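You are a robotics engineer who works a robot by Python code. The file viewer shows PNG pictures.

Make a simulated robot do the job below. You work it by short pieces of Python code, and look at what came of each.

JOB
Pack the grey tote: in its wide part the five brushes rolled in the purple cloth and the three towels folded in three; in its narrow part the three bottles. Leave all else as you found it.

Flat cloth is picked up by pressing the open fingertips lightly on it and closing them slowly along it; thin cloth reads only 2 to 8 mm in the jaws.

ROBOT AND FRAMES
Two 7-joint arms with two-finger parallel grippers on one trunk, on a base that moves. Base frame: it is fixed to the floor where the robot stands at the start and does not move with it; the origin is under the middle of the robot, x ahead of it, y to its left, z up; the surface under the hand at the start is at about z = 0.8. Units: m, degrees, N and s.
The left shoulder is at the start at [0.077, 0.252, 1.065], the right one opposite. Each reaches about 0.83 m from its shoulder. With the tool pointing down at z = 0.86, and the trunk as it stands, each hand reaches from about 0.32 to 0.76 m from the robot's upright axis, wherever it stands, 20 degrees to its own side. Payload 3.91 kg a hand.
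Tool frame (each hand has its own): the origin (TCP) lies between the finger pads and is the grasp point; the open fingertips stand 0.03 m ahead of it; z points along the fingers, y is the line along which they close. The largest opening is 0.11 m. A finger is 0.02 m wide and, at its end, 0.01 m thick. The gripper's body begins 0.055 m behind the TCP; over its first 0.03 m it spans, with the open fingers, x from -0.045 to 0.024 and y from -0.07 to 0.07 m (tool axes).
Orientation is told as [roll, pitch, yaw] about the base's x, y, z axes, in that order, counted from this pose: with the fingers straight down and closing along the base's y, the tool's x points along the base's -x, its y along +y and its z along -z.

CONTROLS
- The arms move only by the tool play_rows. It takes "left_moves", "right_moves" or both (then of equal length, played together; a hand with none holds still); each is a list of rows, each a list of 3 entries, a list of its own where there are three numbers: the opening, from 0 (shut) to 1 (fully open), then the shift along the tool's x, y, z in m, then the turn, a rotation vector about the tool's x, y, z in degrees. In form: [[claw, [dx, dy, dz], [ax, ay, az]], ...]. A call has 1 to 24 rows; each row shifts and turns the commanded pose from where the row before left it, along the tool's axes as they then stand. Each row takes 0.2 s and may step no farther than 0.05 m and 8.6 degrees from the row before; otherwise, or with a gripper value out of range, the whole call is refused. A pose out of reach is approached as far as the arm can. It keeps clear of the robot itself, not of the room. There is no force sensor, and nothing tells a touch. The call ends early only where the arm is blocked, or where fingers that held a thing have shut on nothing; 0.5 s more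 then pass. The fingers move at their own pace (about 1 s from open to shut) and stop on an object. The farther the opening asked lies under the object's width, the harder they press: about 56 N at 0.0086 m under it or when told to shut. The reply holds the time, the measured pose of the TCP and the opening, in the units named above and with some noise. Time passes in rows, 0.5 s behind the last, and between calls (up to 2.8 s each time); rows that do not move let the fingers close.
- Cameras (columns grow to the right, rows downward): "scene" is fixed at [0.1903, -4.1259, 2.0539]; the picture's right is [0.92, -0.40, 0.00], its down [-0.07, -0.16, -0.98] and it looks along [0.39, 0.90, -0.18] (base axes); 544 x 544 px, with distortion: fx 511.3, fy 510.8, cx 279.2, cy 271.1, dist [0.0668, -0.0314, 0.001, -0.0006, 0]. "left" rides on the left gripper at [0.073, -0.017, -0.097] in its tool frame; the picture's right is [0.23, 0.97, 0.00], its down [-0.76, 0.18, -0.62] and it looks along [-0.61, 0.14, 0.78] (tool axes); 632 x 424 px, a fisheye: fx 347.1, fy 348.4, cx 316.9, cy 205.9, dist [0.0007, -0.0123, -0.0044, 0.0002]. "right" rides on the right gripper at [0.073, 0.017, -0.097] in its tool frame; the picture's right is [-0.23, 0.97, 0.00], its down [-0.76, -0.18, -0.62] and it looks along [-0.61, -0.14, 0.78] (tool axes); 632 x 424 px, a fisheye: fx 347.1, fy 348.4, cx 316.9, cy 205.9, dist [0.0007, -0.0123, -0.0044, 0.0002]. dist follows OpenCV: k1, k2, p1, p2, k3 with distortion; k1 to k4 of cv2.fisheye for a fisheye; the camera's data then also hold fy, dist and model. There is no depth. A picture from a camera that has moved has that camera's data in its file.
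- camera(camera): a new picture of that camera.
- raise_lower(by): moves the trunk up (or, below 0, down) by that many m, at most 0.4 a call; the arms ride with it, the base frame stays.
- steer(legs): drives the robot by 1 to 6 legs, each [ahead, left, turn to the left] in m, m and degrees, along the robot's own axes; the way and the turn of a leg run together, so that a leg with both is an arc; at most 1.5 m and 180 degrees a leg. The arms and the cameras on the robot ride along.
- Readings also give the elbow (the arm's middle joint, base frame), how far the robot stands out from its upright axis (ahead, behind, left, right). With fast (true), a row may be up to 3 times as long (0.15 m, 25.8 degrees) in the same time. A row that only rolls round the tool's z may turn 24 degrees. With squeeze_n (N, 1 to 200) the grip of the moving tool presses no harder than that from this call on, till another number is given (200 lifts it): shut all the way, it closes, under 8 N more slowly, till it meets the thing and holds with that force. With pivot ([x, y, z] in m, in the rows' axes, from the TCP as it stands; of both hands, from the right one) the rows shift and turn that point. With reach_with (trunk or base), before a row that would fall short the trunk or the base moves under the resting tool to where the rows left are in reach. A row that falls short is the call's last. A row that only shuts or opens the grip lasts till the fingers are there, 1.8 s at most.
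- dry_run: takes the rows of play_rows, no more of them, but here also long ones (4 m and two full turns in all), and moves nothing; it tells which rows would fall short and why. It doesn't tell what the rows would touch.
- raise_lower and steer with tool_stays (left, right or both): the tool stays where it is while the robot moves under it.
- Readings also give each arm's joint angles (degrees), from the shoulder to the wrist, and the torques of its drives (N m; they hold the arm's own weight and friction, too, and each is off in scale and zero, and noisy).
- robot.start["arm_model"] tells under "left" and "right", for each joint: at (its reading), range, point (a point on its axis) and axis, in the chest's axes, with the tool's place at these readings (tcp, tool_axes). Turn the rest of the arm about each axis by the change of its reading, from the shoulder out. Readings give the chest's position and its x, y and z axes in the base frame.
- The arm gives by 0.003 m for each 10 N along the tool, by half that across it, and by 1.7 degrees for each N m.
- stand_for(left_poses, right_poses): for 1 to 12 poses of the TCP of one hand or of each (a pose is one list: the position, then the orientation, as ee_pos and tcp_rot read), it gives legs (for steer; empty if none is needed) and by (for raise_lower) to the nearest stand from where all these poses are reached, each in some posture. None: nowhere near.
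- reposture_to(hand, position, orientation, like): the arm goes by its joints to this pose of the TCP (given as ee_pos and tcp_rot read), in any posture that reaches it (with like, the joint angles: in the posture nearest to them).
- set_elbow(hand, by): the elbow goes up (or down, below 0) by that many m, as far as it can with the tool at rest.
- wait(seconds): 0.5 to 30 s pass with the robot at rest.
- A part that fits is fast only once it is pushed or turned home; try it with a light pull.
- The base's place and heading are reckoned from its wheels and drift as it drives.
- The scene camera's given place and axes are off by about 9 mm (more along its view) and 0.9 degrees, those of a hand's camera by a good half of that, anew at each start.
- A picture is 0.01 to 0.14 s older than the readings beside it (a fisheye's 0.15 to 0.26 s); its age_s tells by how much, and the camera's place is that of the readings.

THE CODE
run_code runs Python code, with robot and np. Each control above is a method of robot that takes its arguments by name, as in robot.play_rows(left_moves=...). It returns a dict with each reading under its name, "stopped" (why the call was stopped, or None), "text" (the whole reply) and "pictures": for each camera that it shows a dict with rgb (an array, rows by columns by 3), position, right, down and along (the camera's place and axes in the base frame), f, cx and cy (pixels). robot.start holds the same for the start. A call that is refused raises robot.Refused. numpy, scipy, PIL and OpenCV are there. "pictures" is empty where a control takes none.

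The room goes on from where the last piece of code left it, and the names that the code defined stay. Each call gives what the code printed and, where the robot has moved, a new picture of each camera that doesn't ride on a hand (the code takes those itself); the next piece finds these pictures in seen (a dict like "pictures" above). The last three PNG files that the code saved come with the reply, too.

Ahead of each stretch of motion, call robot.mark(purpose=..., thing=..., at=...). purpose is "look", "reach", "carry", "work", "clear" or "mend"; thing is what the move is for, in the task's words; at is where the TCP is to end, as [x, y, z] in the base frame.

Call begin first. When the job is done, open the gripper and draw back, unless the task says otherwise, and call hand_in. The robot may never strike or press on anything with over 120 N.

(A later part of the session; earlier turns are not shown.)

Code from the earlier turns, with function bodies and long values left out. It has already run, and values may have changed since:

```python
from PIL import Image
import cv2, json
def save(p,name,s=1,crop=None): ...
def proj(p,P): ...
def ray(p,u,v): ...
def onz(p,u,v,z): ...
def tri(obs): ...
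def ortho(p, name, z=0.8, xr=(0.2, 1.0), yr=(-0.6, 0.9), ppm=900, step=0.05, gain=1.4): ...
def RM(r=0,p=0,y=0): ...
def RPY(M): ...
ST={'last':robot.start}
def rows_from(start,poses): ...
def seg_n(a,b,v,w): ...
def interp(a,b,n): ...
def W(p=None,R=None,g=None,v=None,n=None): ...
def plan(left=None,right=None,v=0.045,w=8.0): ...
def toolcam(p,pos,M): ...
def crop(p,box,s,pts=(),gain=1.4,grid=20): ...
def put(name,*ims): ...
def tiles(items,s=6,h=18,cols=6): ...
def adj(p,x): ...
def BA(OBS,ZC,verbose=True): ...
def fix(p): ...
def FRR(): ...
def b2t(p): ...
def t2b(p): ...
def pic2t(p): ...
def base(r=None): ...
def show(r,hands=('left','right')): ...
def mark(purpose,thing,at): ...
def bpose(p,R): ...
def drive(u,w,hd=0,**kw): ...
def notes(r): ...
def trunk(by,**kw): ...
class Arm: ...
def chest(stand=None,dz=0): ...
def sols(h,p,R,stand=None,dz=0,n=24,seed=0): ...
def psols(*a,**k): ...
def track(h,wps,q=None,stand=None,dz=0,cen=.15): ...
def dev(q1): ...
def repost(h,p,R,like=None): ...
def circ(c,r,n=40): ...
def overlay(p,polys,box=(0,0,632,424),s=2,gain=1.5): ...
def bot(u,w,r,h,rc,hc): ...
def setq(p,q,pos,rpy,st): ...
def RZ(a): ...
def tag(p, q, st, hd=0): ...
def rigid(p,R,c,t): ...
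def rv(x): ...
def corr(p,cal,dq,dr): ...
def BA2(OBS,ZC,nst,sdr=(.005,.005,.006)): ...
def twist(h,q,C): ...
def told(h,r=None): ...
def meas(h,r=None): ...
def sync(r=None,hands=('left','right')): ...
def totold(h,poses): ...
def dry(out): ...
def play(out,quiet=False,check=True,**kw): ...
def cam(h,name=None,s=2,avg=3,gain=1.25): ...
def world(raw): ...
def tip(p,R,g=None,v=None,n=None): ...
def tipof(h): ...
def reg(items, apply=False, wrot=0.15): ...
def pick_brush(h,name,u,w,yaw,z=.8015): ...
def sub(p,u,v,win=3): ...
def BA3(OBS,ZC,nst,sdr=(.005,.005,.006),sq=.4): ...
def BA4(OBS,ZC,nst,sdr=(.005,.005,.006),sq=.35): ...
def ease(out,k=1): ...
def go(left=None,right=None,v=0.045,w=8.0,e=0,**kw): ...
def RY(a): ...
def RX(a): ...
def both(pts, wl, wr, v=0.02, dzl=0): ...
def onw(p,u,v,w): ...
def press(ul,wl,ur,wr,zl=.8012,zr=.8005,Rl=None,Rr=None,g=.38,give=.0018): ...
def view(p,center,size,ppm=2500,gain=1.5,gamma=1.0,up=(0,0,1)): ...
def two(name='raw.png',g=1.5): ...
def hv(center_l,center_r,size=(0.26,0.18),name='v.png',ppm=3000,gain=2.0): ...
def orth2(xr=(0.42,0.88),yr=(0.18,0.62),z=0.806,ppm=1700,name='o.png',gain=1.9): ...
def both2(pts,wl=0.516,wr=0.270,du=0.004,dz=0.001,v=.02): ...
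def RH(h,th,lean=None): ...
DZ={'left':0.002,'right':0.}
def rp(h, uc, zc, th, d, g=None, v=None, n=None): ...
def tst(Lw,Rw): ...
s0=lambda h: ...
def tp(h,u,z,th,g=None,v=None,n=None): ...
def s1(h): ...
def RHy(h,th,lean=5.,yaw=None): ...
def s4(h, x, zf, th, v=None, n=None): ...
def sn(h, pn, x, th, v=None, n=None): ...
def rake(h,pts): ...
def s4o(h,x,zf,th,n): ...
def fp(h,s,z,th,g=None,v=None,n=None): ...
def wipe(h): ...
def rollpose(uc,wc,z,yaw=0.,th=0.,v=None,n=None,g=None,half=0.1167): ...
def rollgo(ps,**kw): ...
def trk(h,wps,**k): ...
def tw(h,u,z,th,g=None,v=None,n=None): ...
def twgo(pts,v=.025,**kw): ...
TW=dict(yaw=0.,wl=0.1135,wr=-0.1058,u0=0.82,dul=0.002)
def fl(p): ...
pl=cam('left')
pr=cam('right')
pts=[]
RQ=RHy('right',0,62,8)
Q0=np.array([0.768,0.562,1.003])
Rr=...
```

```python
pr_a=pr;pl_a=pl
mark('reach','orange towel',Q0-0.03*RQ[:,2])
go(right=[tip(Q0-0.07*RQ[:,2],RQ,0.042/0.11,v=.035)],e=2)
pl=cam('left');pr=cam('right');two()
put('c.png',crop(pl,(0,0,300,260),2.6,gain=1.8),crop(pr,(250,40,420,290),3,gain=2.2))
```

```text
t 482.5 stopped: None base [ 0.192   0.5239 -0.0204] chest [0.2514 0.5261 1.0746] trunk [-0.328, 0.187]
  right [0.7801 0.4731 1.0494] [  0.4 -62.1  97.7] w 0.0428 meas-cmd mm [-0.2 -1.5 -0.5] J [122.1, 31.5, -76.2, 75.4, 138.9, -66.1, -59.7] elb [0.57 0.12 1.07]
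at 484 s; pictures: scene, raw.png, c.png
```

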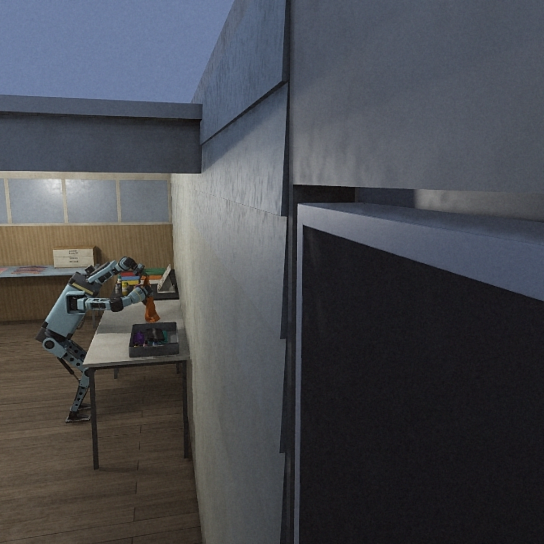

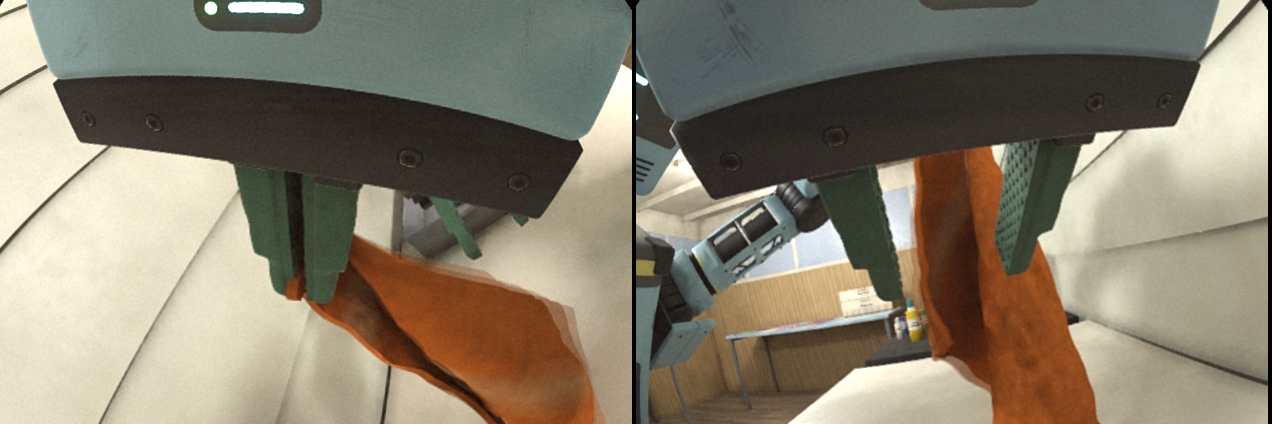

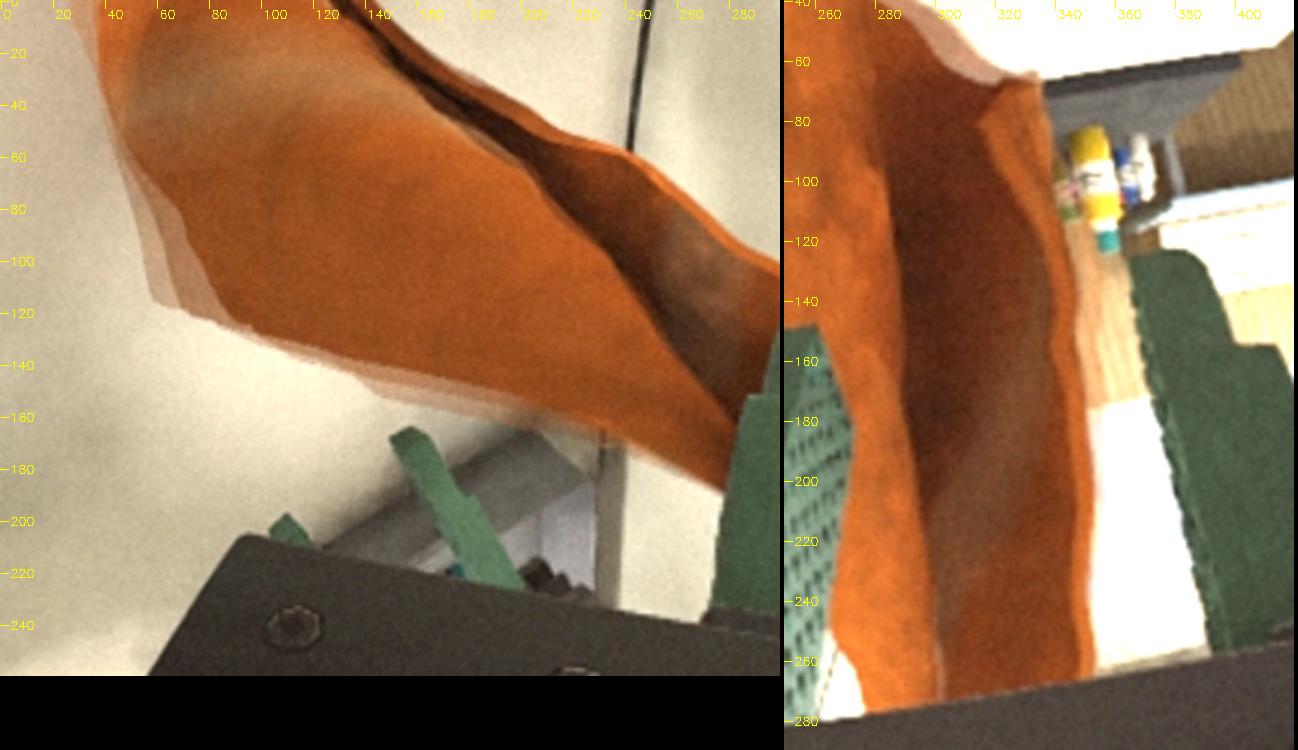

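```python
seq=[]
for i in range(6):
    a=cam('left',avg=1);b=cam('right',avg=1);seq.append((a,b))
top=np.hstack([crop(a,(20,20,200,180),1.3,gain=1.8) for a,b in seq])
bot=np.hstack([crop(b,(270,30,387,210),2,gain=2.2) for a,b in seq])
Image.fromarray(np.vstack([top,bot])).save('c.png')
```

```text
at 484 s; pictures: c.png
```

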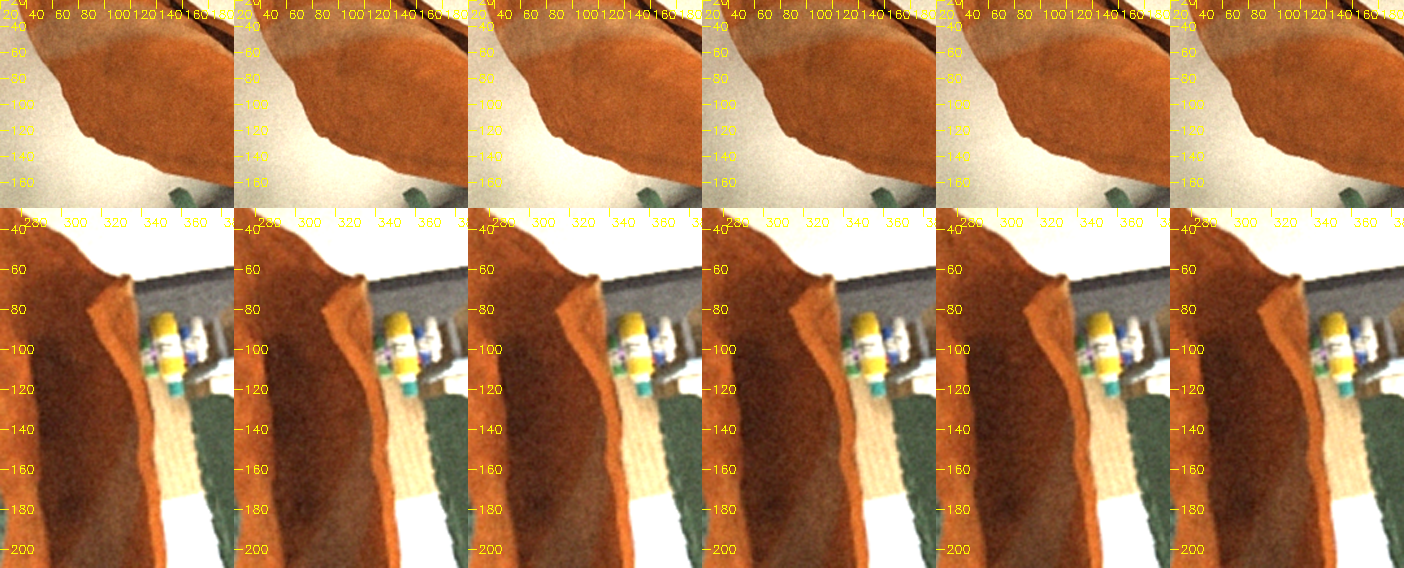

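```python
pl=cam('left');pr=cam('right')
Xq,_=tri([(pl,84,123),(pr,313,81)]);print(Xq,_)
print(tri([(pl,45,55),(pr,334,64)]))
print(tri([(pr_a,354,188),(pr,313,81)]))
# edge points: rays of right cam intersected with left outline
outl=np.array([(84,123),(100,135),(120,142),(140,152),(160,157),(180,160),(200,163),(230,172),(275,190)],float)
ol=np.vstack([np.linspace(outl[i],outl[i+1],15) for i in range(len(outl)-1)])
for uv in [(313,81),(322,96),(335,115),(342,140),(345,180),(349,210)]:
    best=min(((np.abs(np.array(tri([(pl,*q),(pr,*uv)])[1])).sum(),tuple(q)) for q in ol))
    print(uv,np.round(best[1]),round(best[0],1),tri([(pl,*best[1]),(pr,*uv)])[0])
print(tipof('right'),proj(pl,tipof('right')-0.026*meas('right')[1][:,1]))
put('c.png',crop(pl,(0,0,300,260),2.6,gain=1.8),crop(pr,(250,40,420,290),3,gain=2.2))
```

```text
[0.7635 0.552  0.9934] [array([ 4.2, -2.1]), array([ 6.7, -2.3])]
(array([0.744 , 0.6162, 0.9712]), [array([ 0.8, -0.5]), array([ 1. , -0.3])])
(array([0.7723, 0.4822, 1.008 ]), [array([ 0.2, -0.5]), array([-0. ,  1.1])])
(313, 81) [ 98. 133.] 0.1 [0.7685 0.5376 0.9968]
(322, 96) [ 95. 132.] 0.4 [0.7649 0.5465 1.0046]
(335, 115) [ 89. 126.] 0.2 [0.7581 0.5626 1.0152]
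(342, 140) [ 91. 128.] 0.2 [0.7561 0.5717 1.031 ]
(345, 180) [104. 136.] 0.3 [0.7584 0.5797 1.0571]
(349, 210) [114. 140.] 0.6 [0.7585 0.5918 1.0798]
[0.7763 0.4993 1.0354] [153.9811 168.3094]
at 484 s; pictures: c.png
```

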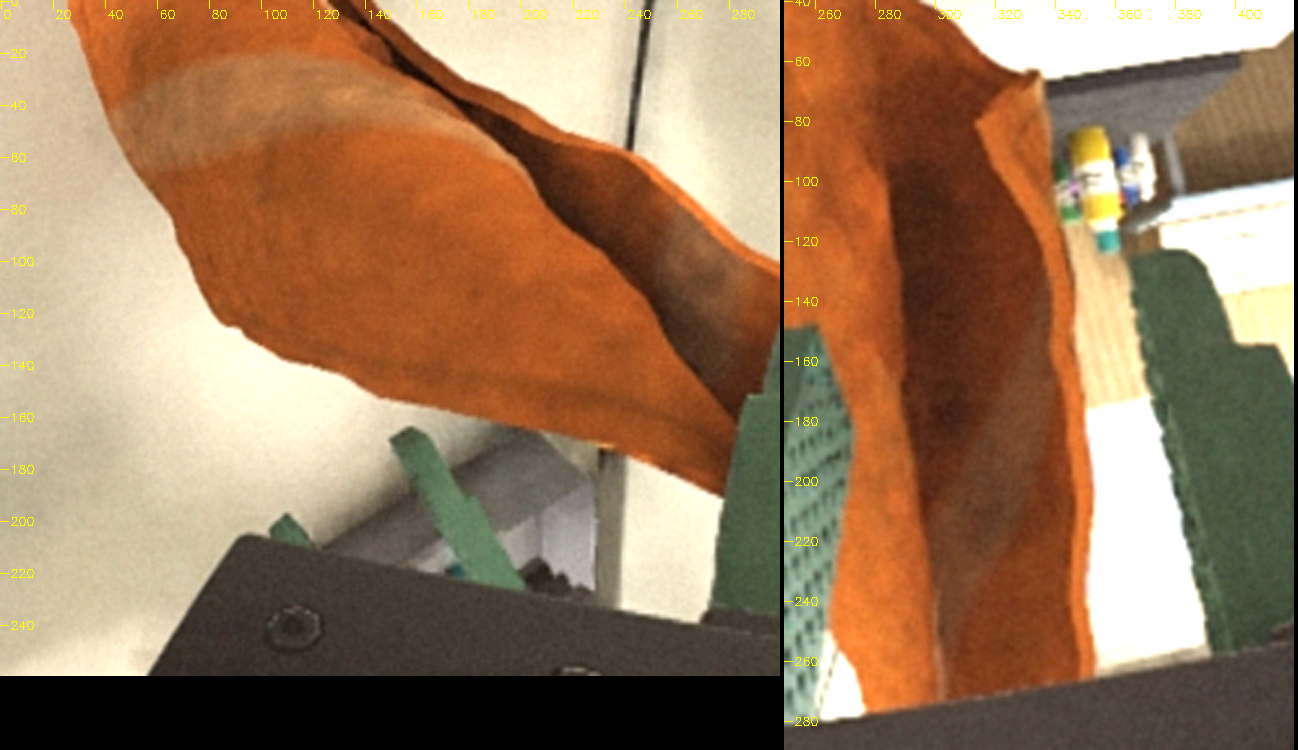

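```python
seq=[]
for i in range(3):
    r=robot.wait(seconds=0.6);ST['last']=r
    a=cam('left',avg=1);b=cam('right',avg=1);seq.append((a,b))
top=np.hstack([crop(a,(20,20,200,180),2.6,gain=1.8) for a,b in seq])
bot=np.hstack([crop(b,(270,30,387,150),4,gain=2.2) for a,b in seq])
Image.fromarray(np.vstack([top,bot])).save('c.png')
```

```text
at 487 s; pictures: scene, c.png
```

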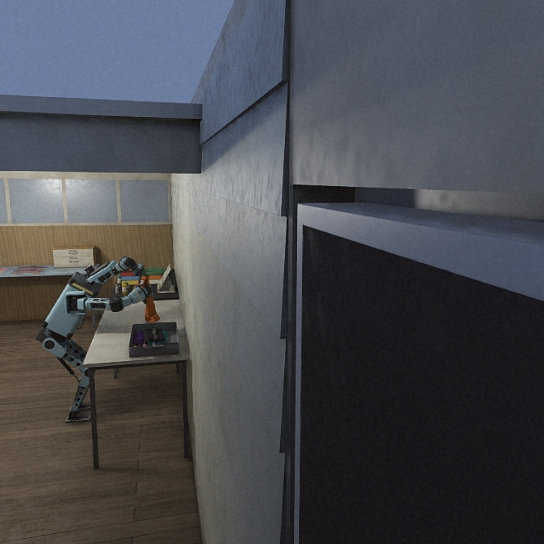

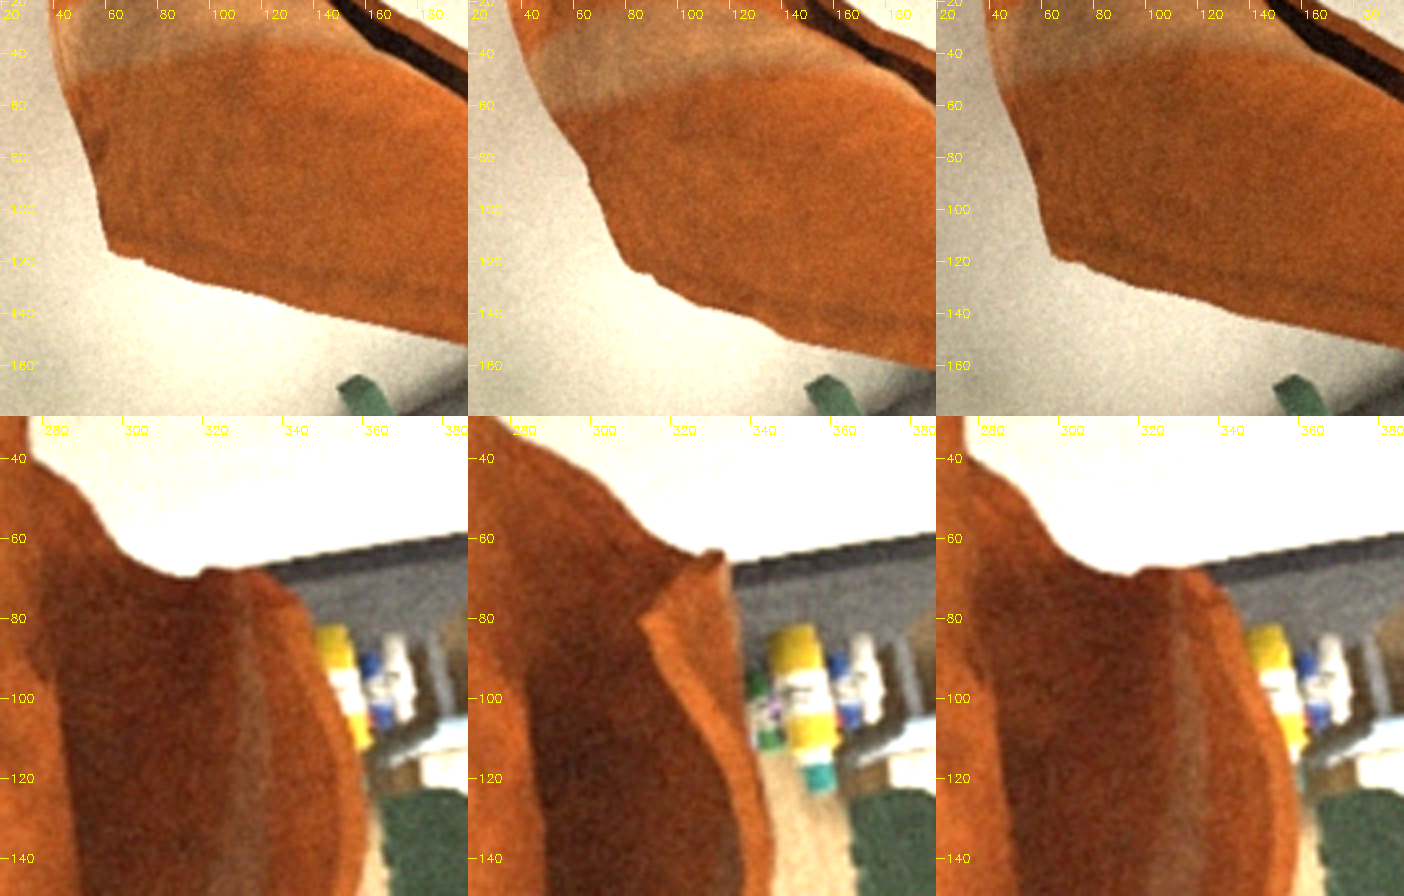

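```python
Xa,_=tri([(seq[2][0],64,118),(seq[2][1],341,75)]);print(Xa,_)
Q1=np.array([0.751,0.583,1.002])
mark('reach','orange towel',Q1-0.03*RQ[:,2])
go(right=[tip(Q1-0.045*RQ[:,2],RQ,0.048/0.11,v=.025),tip(Q1,RQ,v=.02)],e=1)
pl=cam('left',avg=1);pr=cam('right',avg=1)
put('c.png',crop(pl,(0,0,300,260),2.6,gain=1.8),crop(pr,(220,20,440,290),2.6,gain=2.2))
```

```text
[0.7464 0.5647 0.9909] [array([ 2.6, -1.7]), array([ 4.1, -1. ])]
t 488.8 stopped: None base [ 0.192   0.5239 -0.0204] chest [0.2515 0.5262 1.0746] trunk [-0.328, 0.187]
  right [0.7547 0.5563 1.016 ] [  0.3 -62.1  97.7] w 0.0479 meas-cmd mm [-0.  -0.5 -0. ] J [120.3, 25.1, -79.5, 81.0, 134.2, -54.5, -54.4] elb [0.58 0.16 1.06]
at 490 s; pictures: scene, c.png
```

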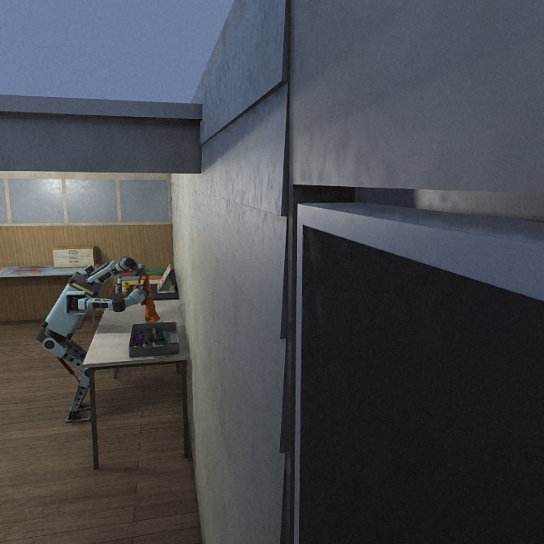

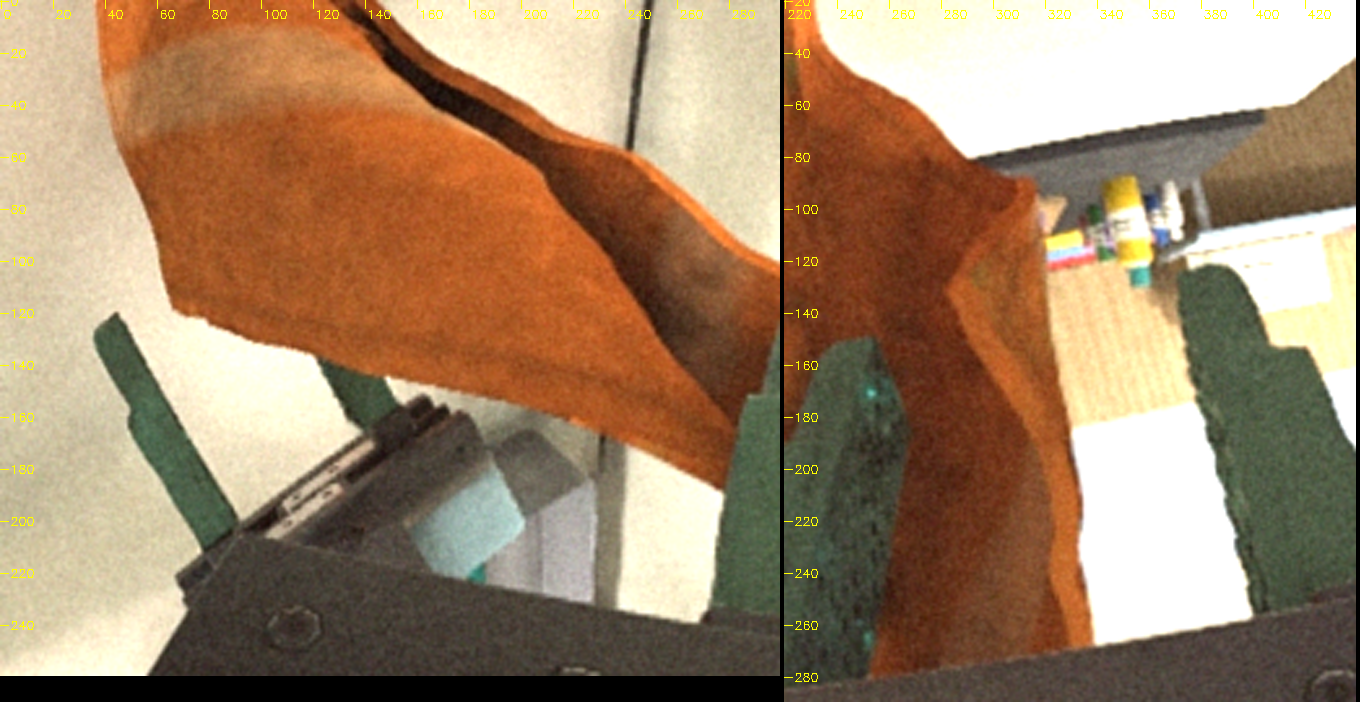

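```python
pl=cam('left');pr=cam('right')
put('c.png',crop(pl,(0,0,300,260),2.6,gain=1.8),crop(pr,(220,20,440,290),2.6,gain=2.2))
```

```text
at 490 s; pictures: c.png
```

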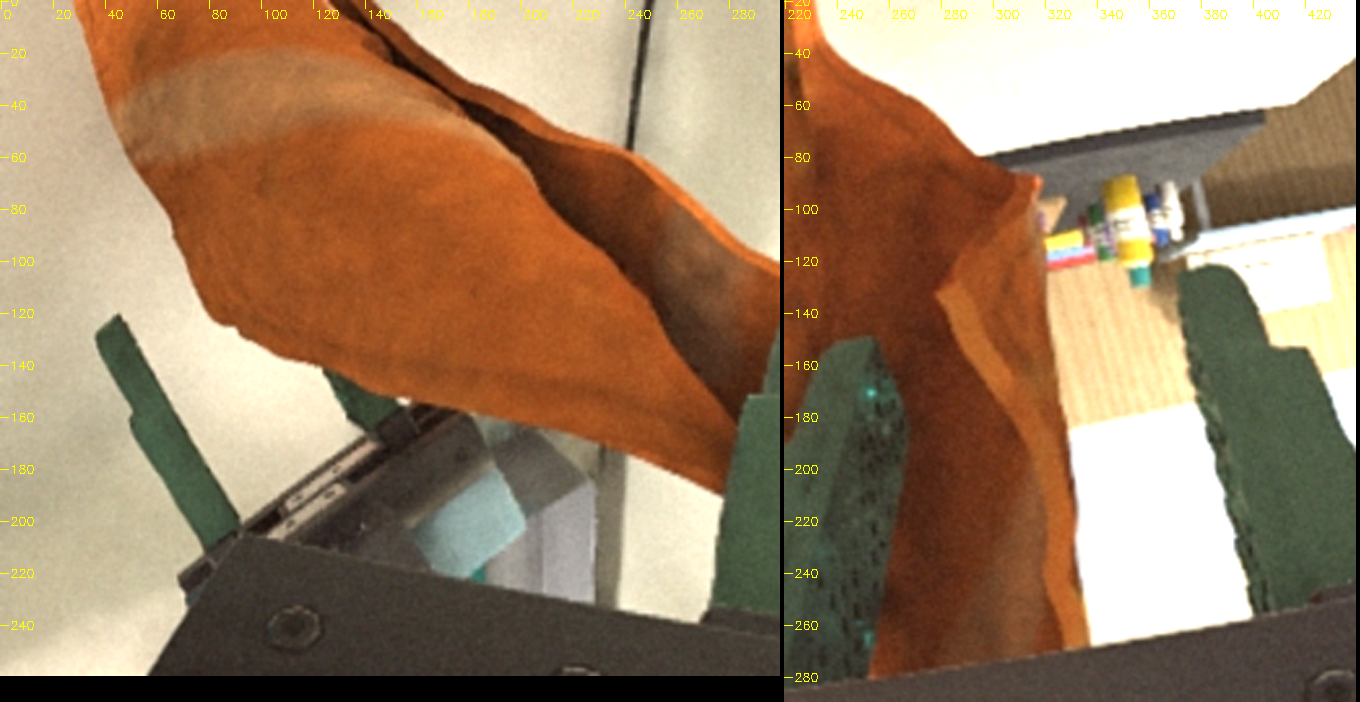

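```python
X,_=tri([(pl,83,123),(pr,278,131)]);print(X,_)
M=meas('right')[1];print('Q in tip axes',M.T@(X-tipof('right')))
for uv in [(295,160),(312,185),(325,220),(328,260)]:
    best=min(((np.abs(np.array(tri([(pl,*q),(pr,*uv)])[1])).sum(),tuple(q)) for q in ol))
    X=tri([(pl,*best[1]),(pr,*uv)])[0];print(uv,np.round(best[1]),round(best[0],1),X,M.T@(X-tipof('right')))
```

```text
[0.761  0.5503 0.9907] [array([ 2.1, -0.7]), array([ 5.5, -2.5])]
Q in tip axes [ 0.0256 -0.0055 -0.0242]
(295, 160) [ 86. 125.] 1.0 [0.7594 0.5554 1.0019] [ 0.0132 -0.0046 -0.0247]
(312, 185) [ 84. 123.] 0.2 [0.7556 0.5659 1.0127] [-0.0015 -0.0023 -0.0201]
(325, 220) [ 85. 124.] 0.9 [0.7532 0.5764 1.0292] [-0.0211 -0.0013 -0.0183]
(328, 260) [ 97. 132.] 0.7 [0.7558 0.5784 1.0474] [-0.0379 -0.0041 -0.0254]
at 490 s; pictures: none, as the robot has not moved
```

```python
Q2=Q1+0.008*RQ[:,0]-0.002*RQ[:,1]
r=go(right=[tip(Q2,RQ,0,n=4),W(n=4)],squeeze_n=25)
pl=cam('left',avg=1);pr=cam('right',avg=1)
put('c.png',crop(pl,(0,0,300,260),2.6,gain=1.8),crop(pr,(220,20,440,290),2.6,gain=2.2))
```

```text
t 491.6 stopped: None base [ 0.1921  0.5239 -0.0204] chest [0.2515 0.5263 1.0746] trunk [-0.328, 0.187]
  right [0.7574 0.5524 1.0089] [  0.2 -62.1  97.9] w 0.0083 meas-cmd mm [ 0.2 -0.9 -0.1] J [119.3, 25.4, -79.2, 80.6, 133.9, -54.8, -55.4] elb [0.58 0.16 1.05]
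at 492 s; pictures: scene, c.png
```

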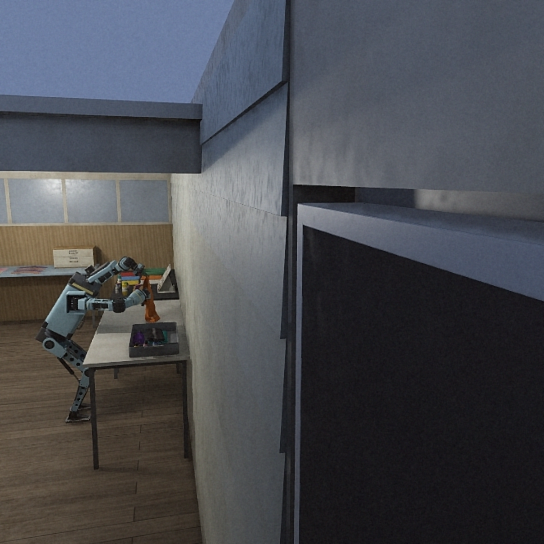

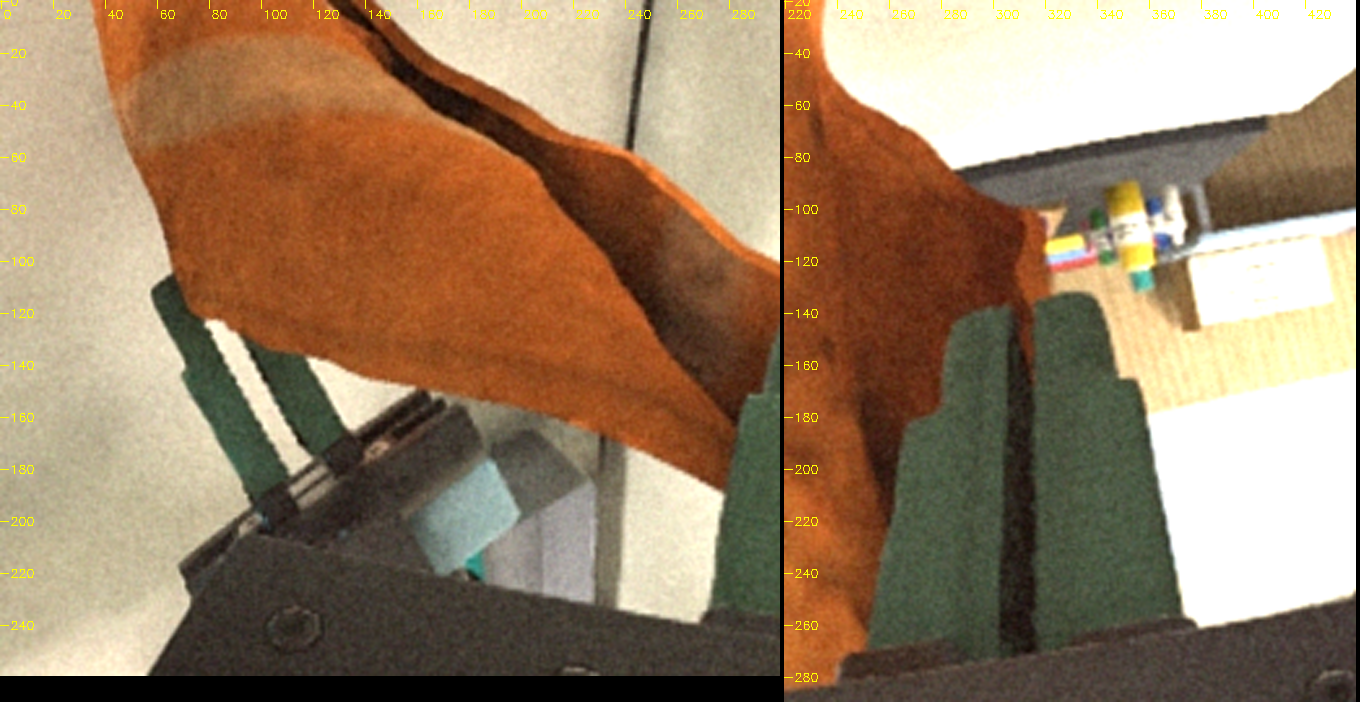

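```python
pl=cam('left');pr=cam('right')
r=robot.camera(camera='right');print(r['text'][:600])
put('c.png',crop(pl,(30,60,200,220),4,gain=1.8),crop(pr,(250,80,380,240),4,gain=2.6))
SL=[tip([0.815,0.64,1.195],RHy('left',-54,12,0)),tip([0.84,0.64,1.215],RHy('left',-60,11,0)),tip([0.87,0.64,1.245],RHy('left',-65,8,0))]
SR=[tip([0.78,0.495,1.04],RHy('right',-18,50,5)),tip([0.82,0.435,1.13],RHy('right',-42,28,0)),tip([0.87,0.412,1.245],RHy('right',-65,8,0))]
o=plan(left=SL,right=SR,v=.035);dry(o)
print([round(float(np.linalg.norm((a[0]+.03*a[1][:,2])-(b[0]+.03*b[1][:,2]))),3) for a,b in zip(o['left'],o['right'])])
```

```text
taken
DRY 12 rows: every row is in reach
[0.208, 0.209, 0.215, 0.214, 0.214, 0.215, 0.218, 0.223, 0.221, 0.221, 0.223, 0.228]
at 492 s; pictures: scene, c.png
```

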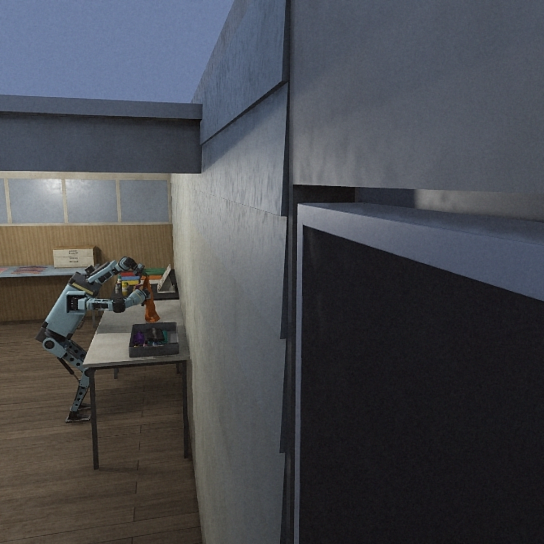

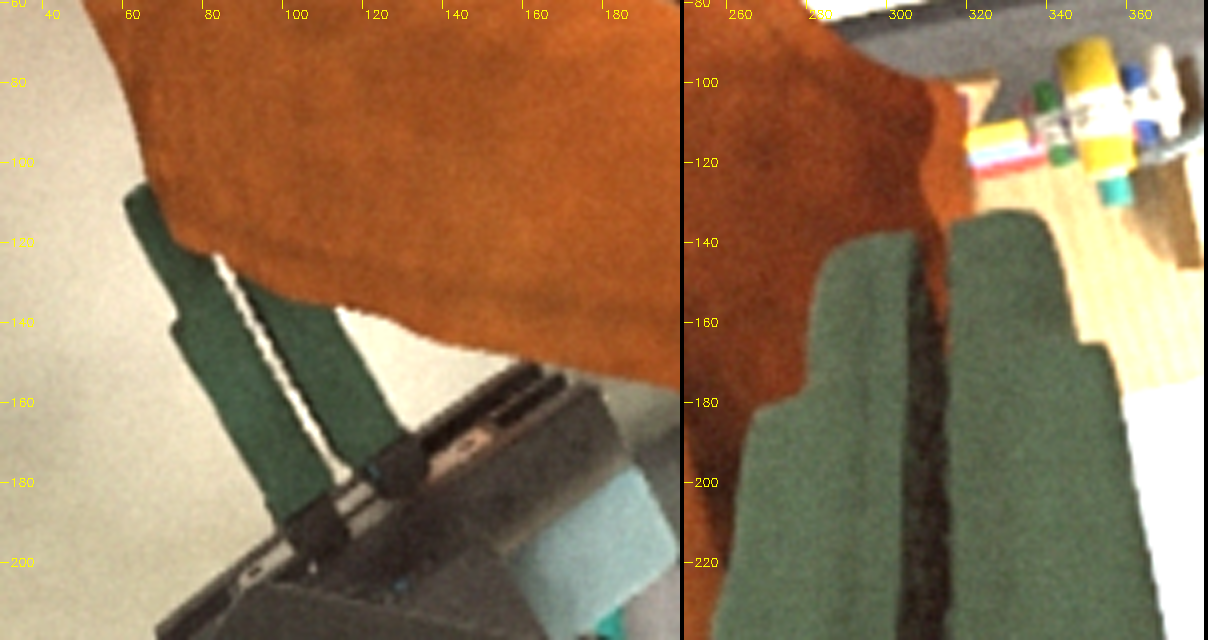

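```python
mark('work','orange towel',SR[-1]['p'])
go(left=SL,right=SR,v=.032,e=3)
pl=cam('left',avg=1);pr=cam('right',avg=1);ps=cam('scene');two()
put('s.png',crop(ps,(115,245,195,335),7,gain=1.8))
```

```text
t 495.6 stopped: None base [ 0.192   0.5239 -0.0204] chest [0.2515 0.5263 1.0742] trunk [-0.328, 0.187]
  left [0.8432 0.6429 1.2578] [ 65.4  -3.2 -97.2] w 0.0029 meas-cmd mm [ 0.1 -1.3  0.2] J [152.6, 29.8, -84.6, 89.1, 63.9, -71.1, -30.0] elb [0.53 0.92 1.22]
  right [0.8429 0.4074 1.2579] [-65.2  -3.4  97.3] w 0.0027 meas-cmd mm [-0.1 -0.5  0.4] J [154.1, 29.6, -86.5, 88.5, 65.9, -68.2, -29.7] elb [0.52 0.14 1.23]
at 497 s; pictures: scene, raw.png, s.png
```

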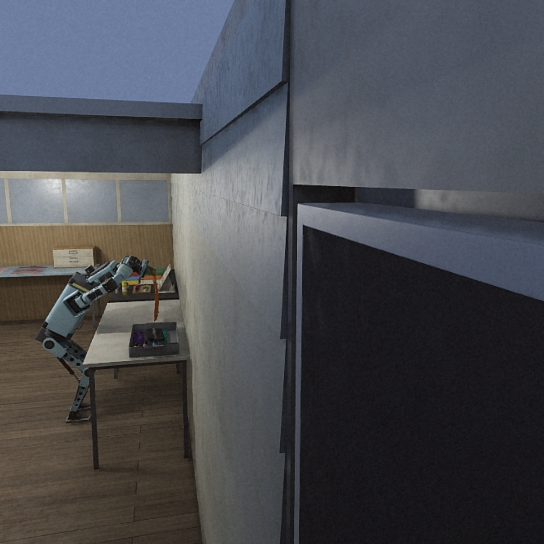

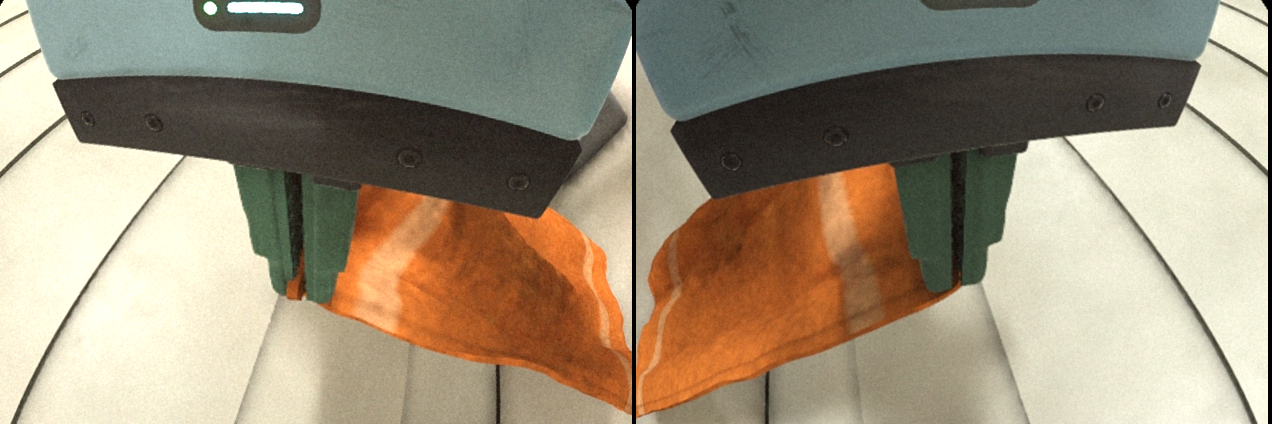

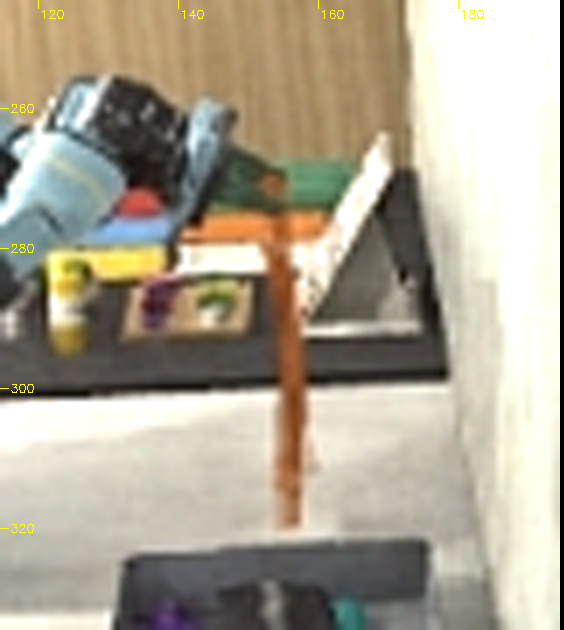

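```python
pl=cam('left');pr=cam('right')
def plane_u(p,u,wr=(0.34,0.72),zr=(0.78,1.28),ppm=1400,gain=1.5):
    Wd=int((wr[1]-wr[0])*ppm);H=int((zr[1]-zr[0])*ppm)
    ws=wr[1]-(np.arange(Wd)+.5)/ppm;zs=zr[1]-(np.arange(H)+.5)/ppm
    P=np.stack(np.broadcast_arrays(u,ws[None,:],zs[:,None]),-1);uv=proj(p,P).astype(np.float32)
    im=np.clip(cv2.remap(np.asarray(p['rgb']).astype(np.uint8),uv[...,0],uv[...,1],cv2.INTER_CUBIC)*gain,0,255).astype(np.uint8)
    for z in np.arange(0.8,zr[1],.05):
        r=int((zr[1]-z)*ppm);cv2.line(im,(0,r),(15,r),(255,255,0),1);cv2.putText(im,'%.2f'%z,(16,r+4),0,.4,(0,0,255),1)
    for y in np.arange(np.ceil(wr[0]/.05)*.05,wr[1],.05):
        c=int((wr[1]-y)*ppm);cv2.line(im,(c,H-15),(c,H),(255,255,0),1);cv2.putText(im,'%.2f'%y,(c-14,H-18),0,.4,(0,0,255),1)
    return im
put('o.png',plane_u(pl,0.88),plane_u(pr,0.88))
put('c.png',crop(pl,(0,0,160,260),3,gain=1.5),crop(pr,(472,0,632,260),3,gain=1.6))
```

```text
at 500 s; pictures: o.png, c.png
```

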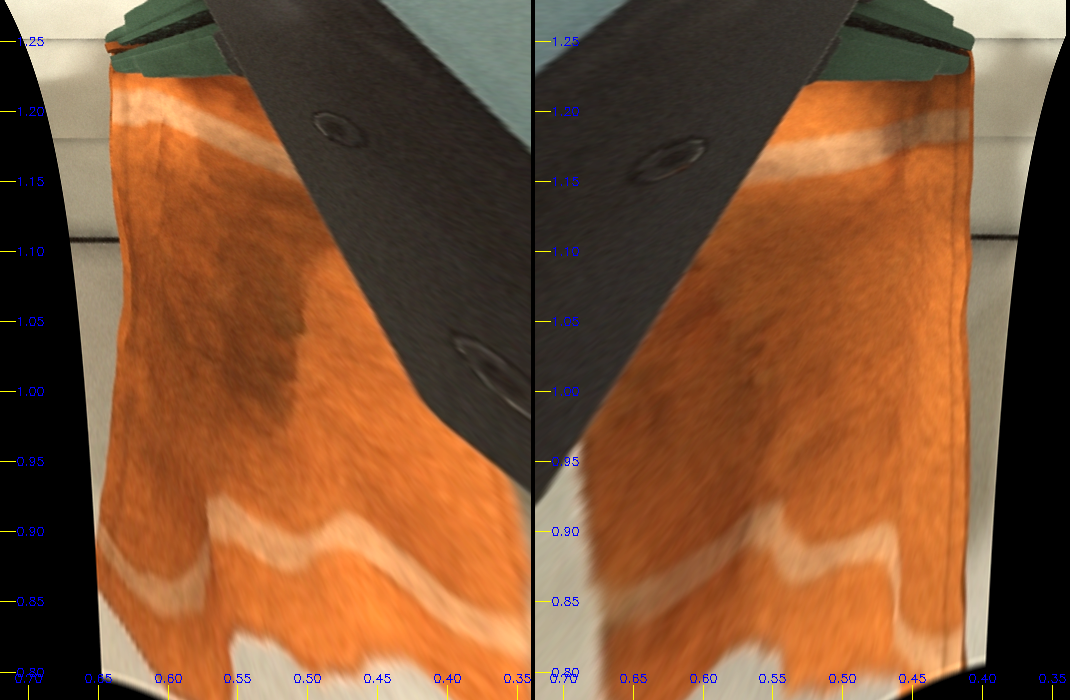

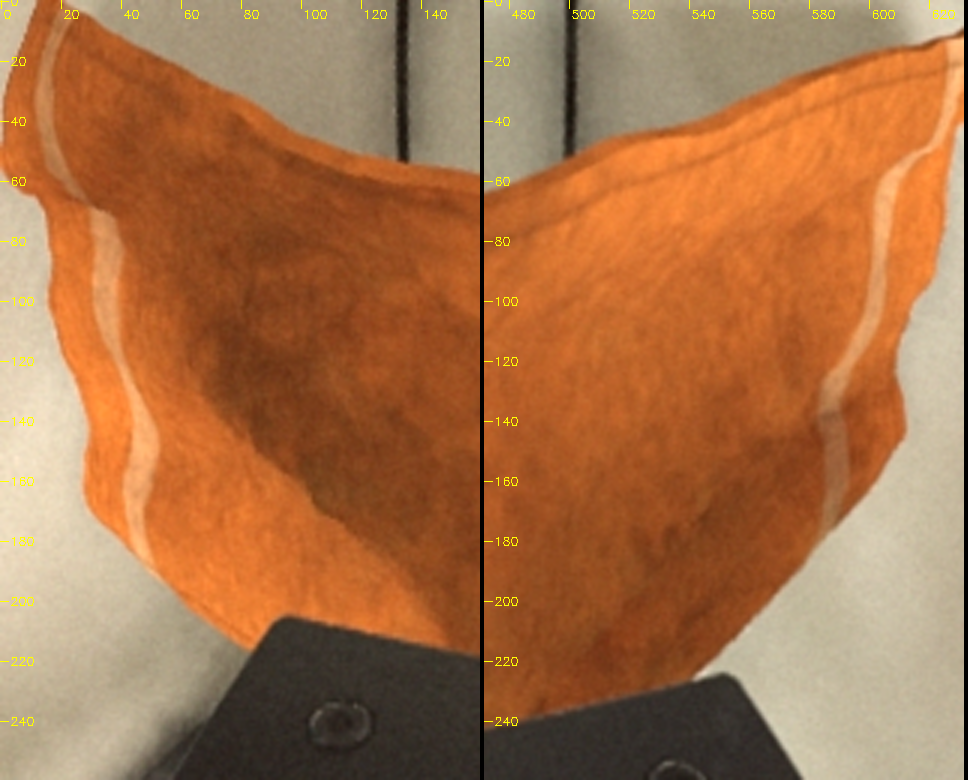

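```python
print(tri([(pl,48,187),(pr,627,12)]));print(tri([(pl,18,2),(pr,585,177)]))
print(TW,DZ)
def both(pts,wl=0.648,wr=0.404):
    Lw=[tip([u,wl,z+0.002],RHy('left',th,ln,0),g,v) for u,z,th,ln,g,v in pts]
    Rw=[tip([u,wr,z],RHy('right',th,ln,0),g,v) for u,z,th,ln,g,v in pts]
    return dict(left=Lw,right=Rw)
pts=[(0.865,1.222,-64,8,None,.015),(0.80,1.155,-58,7,None,.025),(0.70,1.05,-44,5,None,.03),(0.61,0.955,-25,3,None,.03)]
b=both(pts);dry(plan(**b));trk('left',b['left']);trk('right',b['right'])
```

```text
(array([0.8612, 0.4004, 0.8924]), [array([ 0.4, -0.2]), array([0.5, 0.2])])
(array([0.8776, 0.6471, 0.8742]), [array([-4. ,  1.6]), array([-3. , -1.3])])
{'yaw': 0.0, 'wl': 0.1135, 'wr': -0.1058, 'u0': 0.82, 'dul': 0.002} {'left': 0.002, 'right': 0.0}
DRY 16 rows: every row is in reach
   [0.84 0.65 1.24] [ 64.  -3. -97.] min margin 23 err 0.000 [147.  32. -79.  93.  60. -75. -31.] [0.54 0.93 1.19]
   [0.77 0.65 1.17] [ 58.  -4. -96.] min margin 27 err 0.000 [140.  36. -73. 110.  60. -86. -22.] [0.54 0.95 1.16]
   [0.68 0.65 1.07] [ 44.  -4. -93.] min margin 16 err 0.000 [137.  40. -76. 128.  70. -95.  -6.] [0.53 0.97 1.14]
   [0.6  0.65 0.98] [ 25.  -3. -91.] min margin 7 err 0.000 [135.  40. -82. 137.  83. -94.   7.] [0.54 0.97 1.13]
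   [0.84 0.4  1.24] [-64.  -3.  97.] min margin 22 err 0.000 [148.  32. -81.  93.  61. -73. -30.] [0.53 0.12 1.2 ]
   [0.77 0.4  1.17] [-58.  -4.  96.] min margin 27 err 0.000 [140.  36. -74. 110.  60. -85. -21.] [0.54 0.1  1.16]
   [0.68 0.4  1.07] [-44.  -4.  93.] min margin 16 err 0.000 [137.  40. -76. 128.  69. -94.  -6.] [0.53 0.08 1.14]
   [0.6  0.4  0.98] [-25.  -3.  91.] min margin 7 err 0.000 [135.  39. -83. 137.  83. -94.   7.] [0.54 0.09 1.13]
at 500 s; pictures: scene
```

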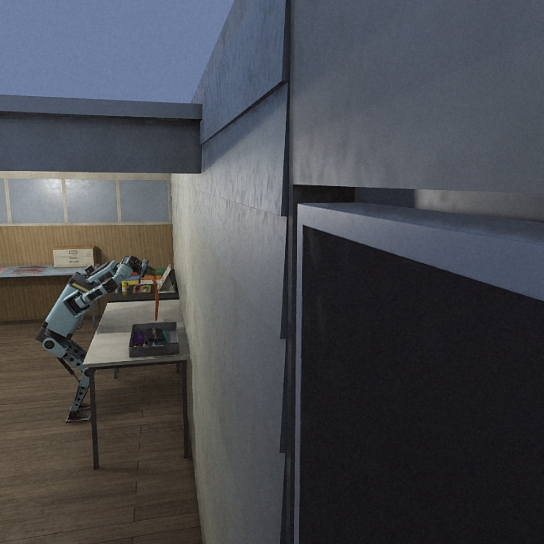

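```python
pts=[(0.835,1.215,-62,8,None,.018),(0.775,1.155,-56,7,None,.022),(0.69,1.065,-44,5,None,.028),(0.615,0.98,-28,3,None,.028)]
b=both(pts,0.649,0.403)
mark('work','orange towel',b['right'][-1]['p'])
go(**b,e=3)
pl=cam('left',avg=2);pr=cam('right',avg=2);two()
orth2((0.55,0.95),(0.33,0.72),0.804,1700,gain=1.6)
```

```text
t 503.5 stopped: None base [ 0.192   0.5239 -0.0204] chest [0.2514 0.5262 1.0749] trunk [-0.328, 0.187]
  left [0.601  0.6487 1.0085] [ 28.1  -2.4 -91.3] w 0.0029 meas-cmd mm [ 0.1 -1.9  0.1] J [144.8, 39.6, -88.0, 136.8, 86.1, -89.6, 7.1] elb [0.52 0.97 1.17]
  right [0.6003 0.4003 1.0063] [-28.1  -2.8  91.5] w 0.0025 meas-cmd mm [-0.6 -1.2 -0.2] J [145.9, 40.1, -89.2, 136.9, 86.2, -86.6, 6.7] elb [0.52 0.08 1.18]
at 504 s; pictures: scene, raw.png, o.png
```

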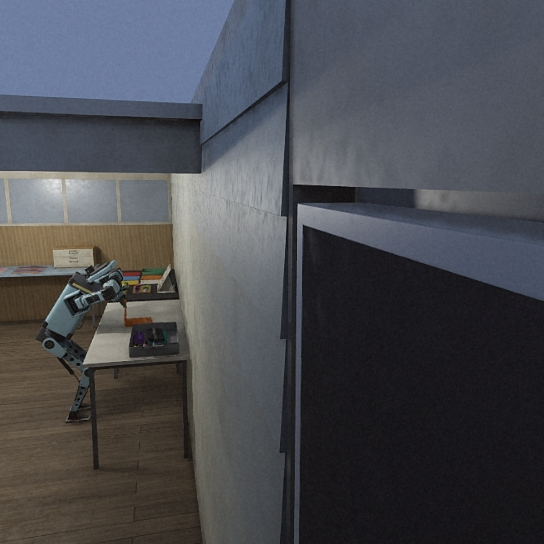

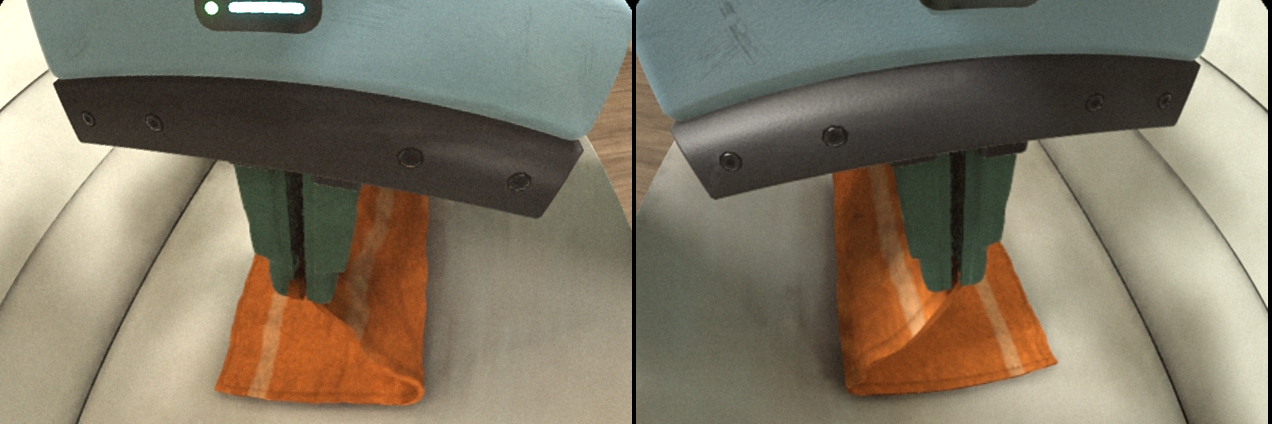

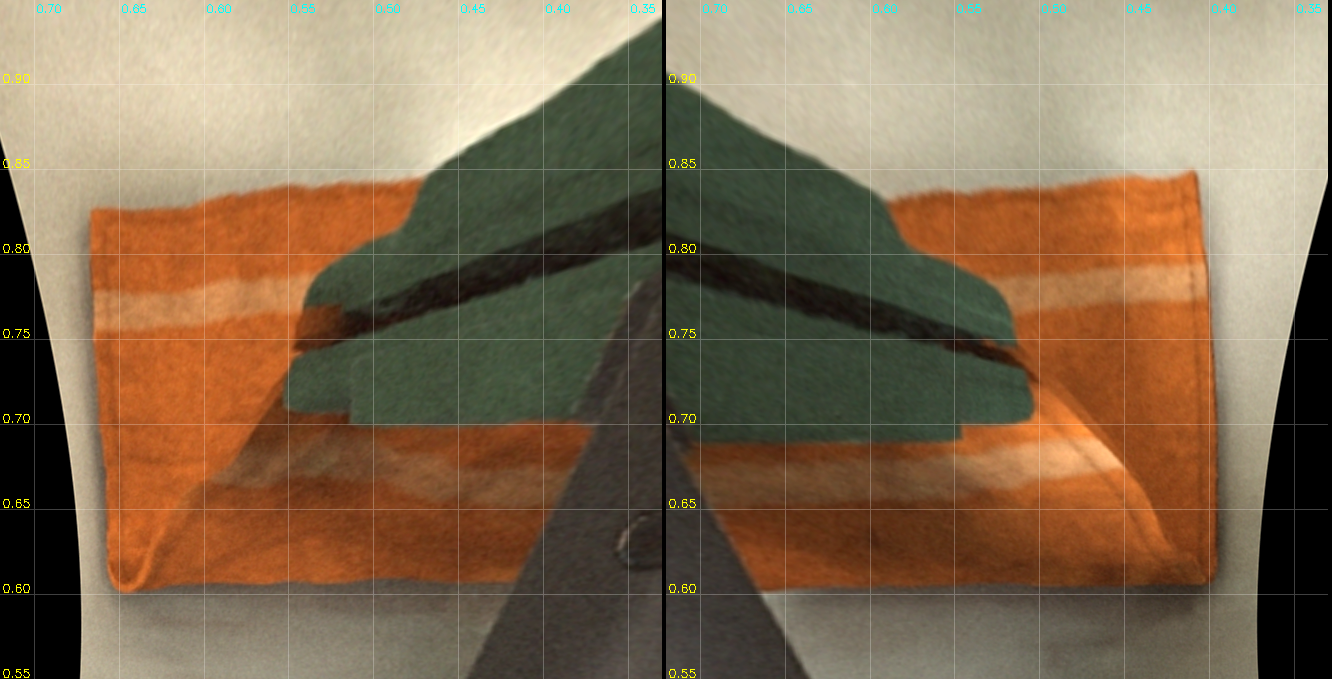

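```python
A={'left':0.549,'right':0.567};rr={'left':0.107,'right':0.120};wf={'left':(0.647,0.650),'right':(0.402,0.406)}
def arc1(h):
    a=A[h];r=rr[h];z0=0.808+DZ[h];w0,w1=wf[h];out=[]
    out.append(tip([a+0.028,w0,z0+r+0.028],RHy(h,-18,2,2),v=.022))
    out.append(tip([a+0.008,w0,z0+r+0.004],RHy(h,-9,1,3),v=.016))
    for ang,th in[(14,-2),(35,6),(55,12),(72,17)]:
        s,c=np.sin(np.radians(ang)),np.cos(np.radians(ang))
        out.append(tip([a+0.003+r*s,w0+(w1-w0)*s,z0+r*c],RHy(h,th,0,3.5),v=.02))
    out.append(tip([a+0.002+r,w1,0.8195+DZ[h]],RHy(h,20,0,3.5),v=.014))
    return out
Lw,Rw=arc1('left'),arc1('right')
if dry(plan(left=Lw,right=Rw)):
    mark('work','orange towel',Rw[-1]['p'])
    go(left=Lw,right=Rw,e=2)
    pl=cam('left',avg=2);pr=cam('right',avg=2);two()
    orth2((0.50,0.90),(0.33,0.72),0.806,1700,gain=1.6)
```

```text
DRY 17 rows: every row is in reach
t 507.9 stopped: None base [ 0.192   0.5239 -0.0204] chest [0.2512 0.526  1.0761] trunk [-0.328, 0.187]
  left [0.6685 0.6489 0.8498] [-19.6   0.2 -86.5] w 0.0029 meas-cmd mm [ 0.3 -1.8  0.1] J [121.8, 29.5, -95.8, 93.8, 107.6, -92.0, -22.6] elb [0.57 0.91 1.06]
  right [0.6991 0.4055 0.8479] [19.7 -0.3 93.6] w 0.0025 meas-cmd mm [-0.2 -1.1  0.2] J [123.0, 24.3, -97.7, 84.1, 108.5, -92.6, -34.9] elb [0.58 0.16 1.07]
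at 508 s; pictures: scene, raw.png, o.png
```

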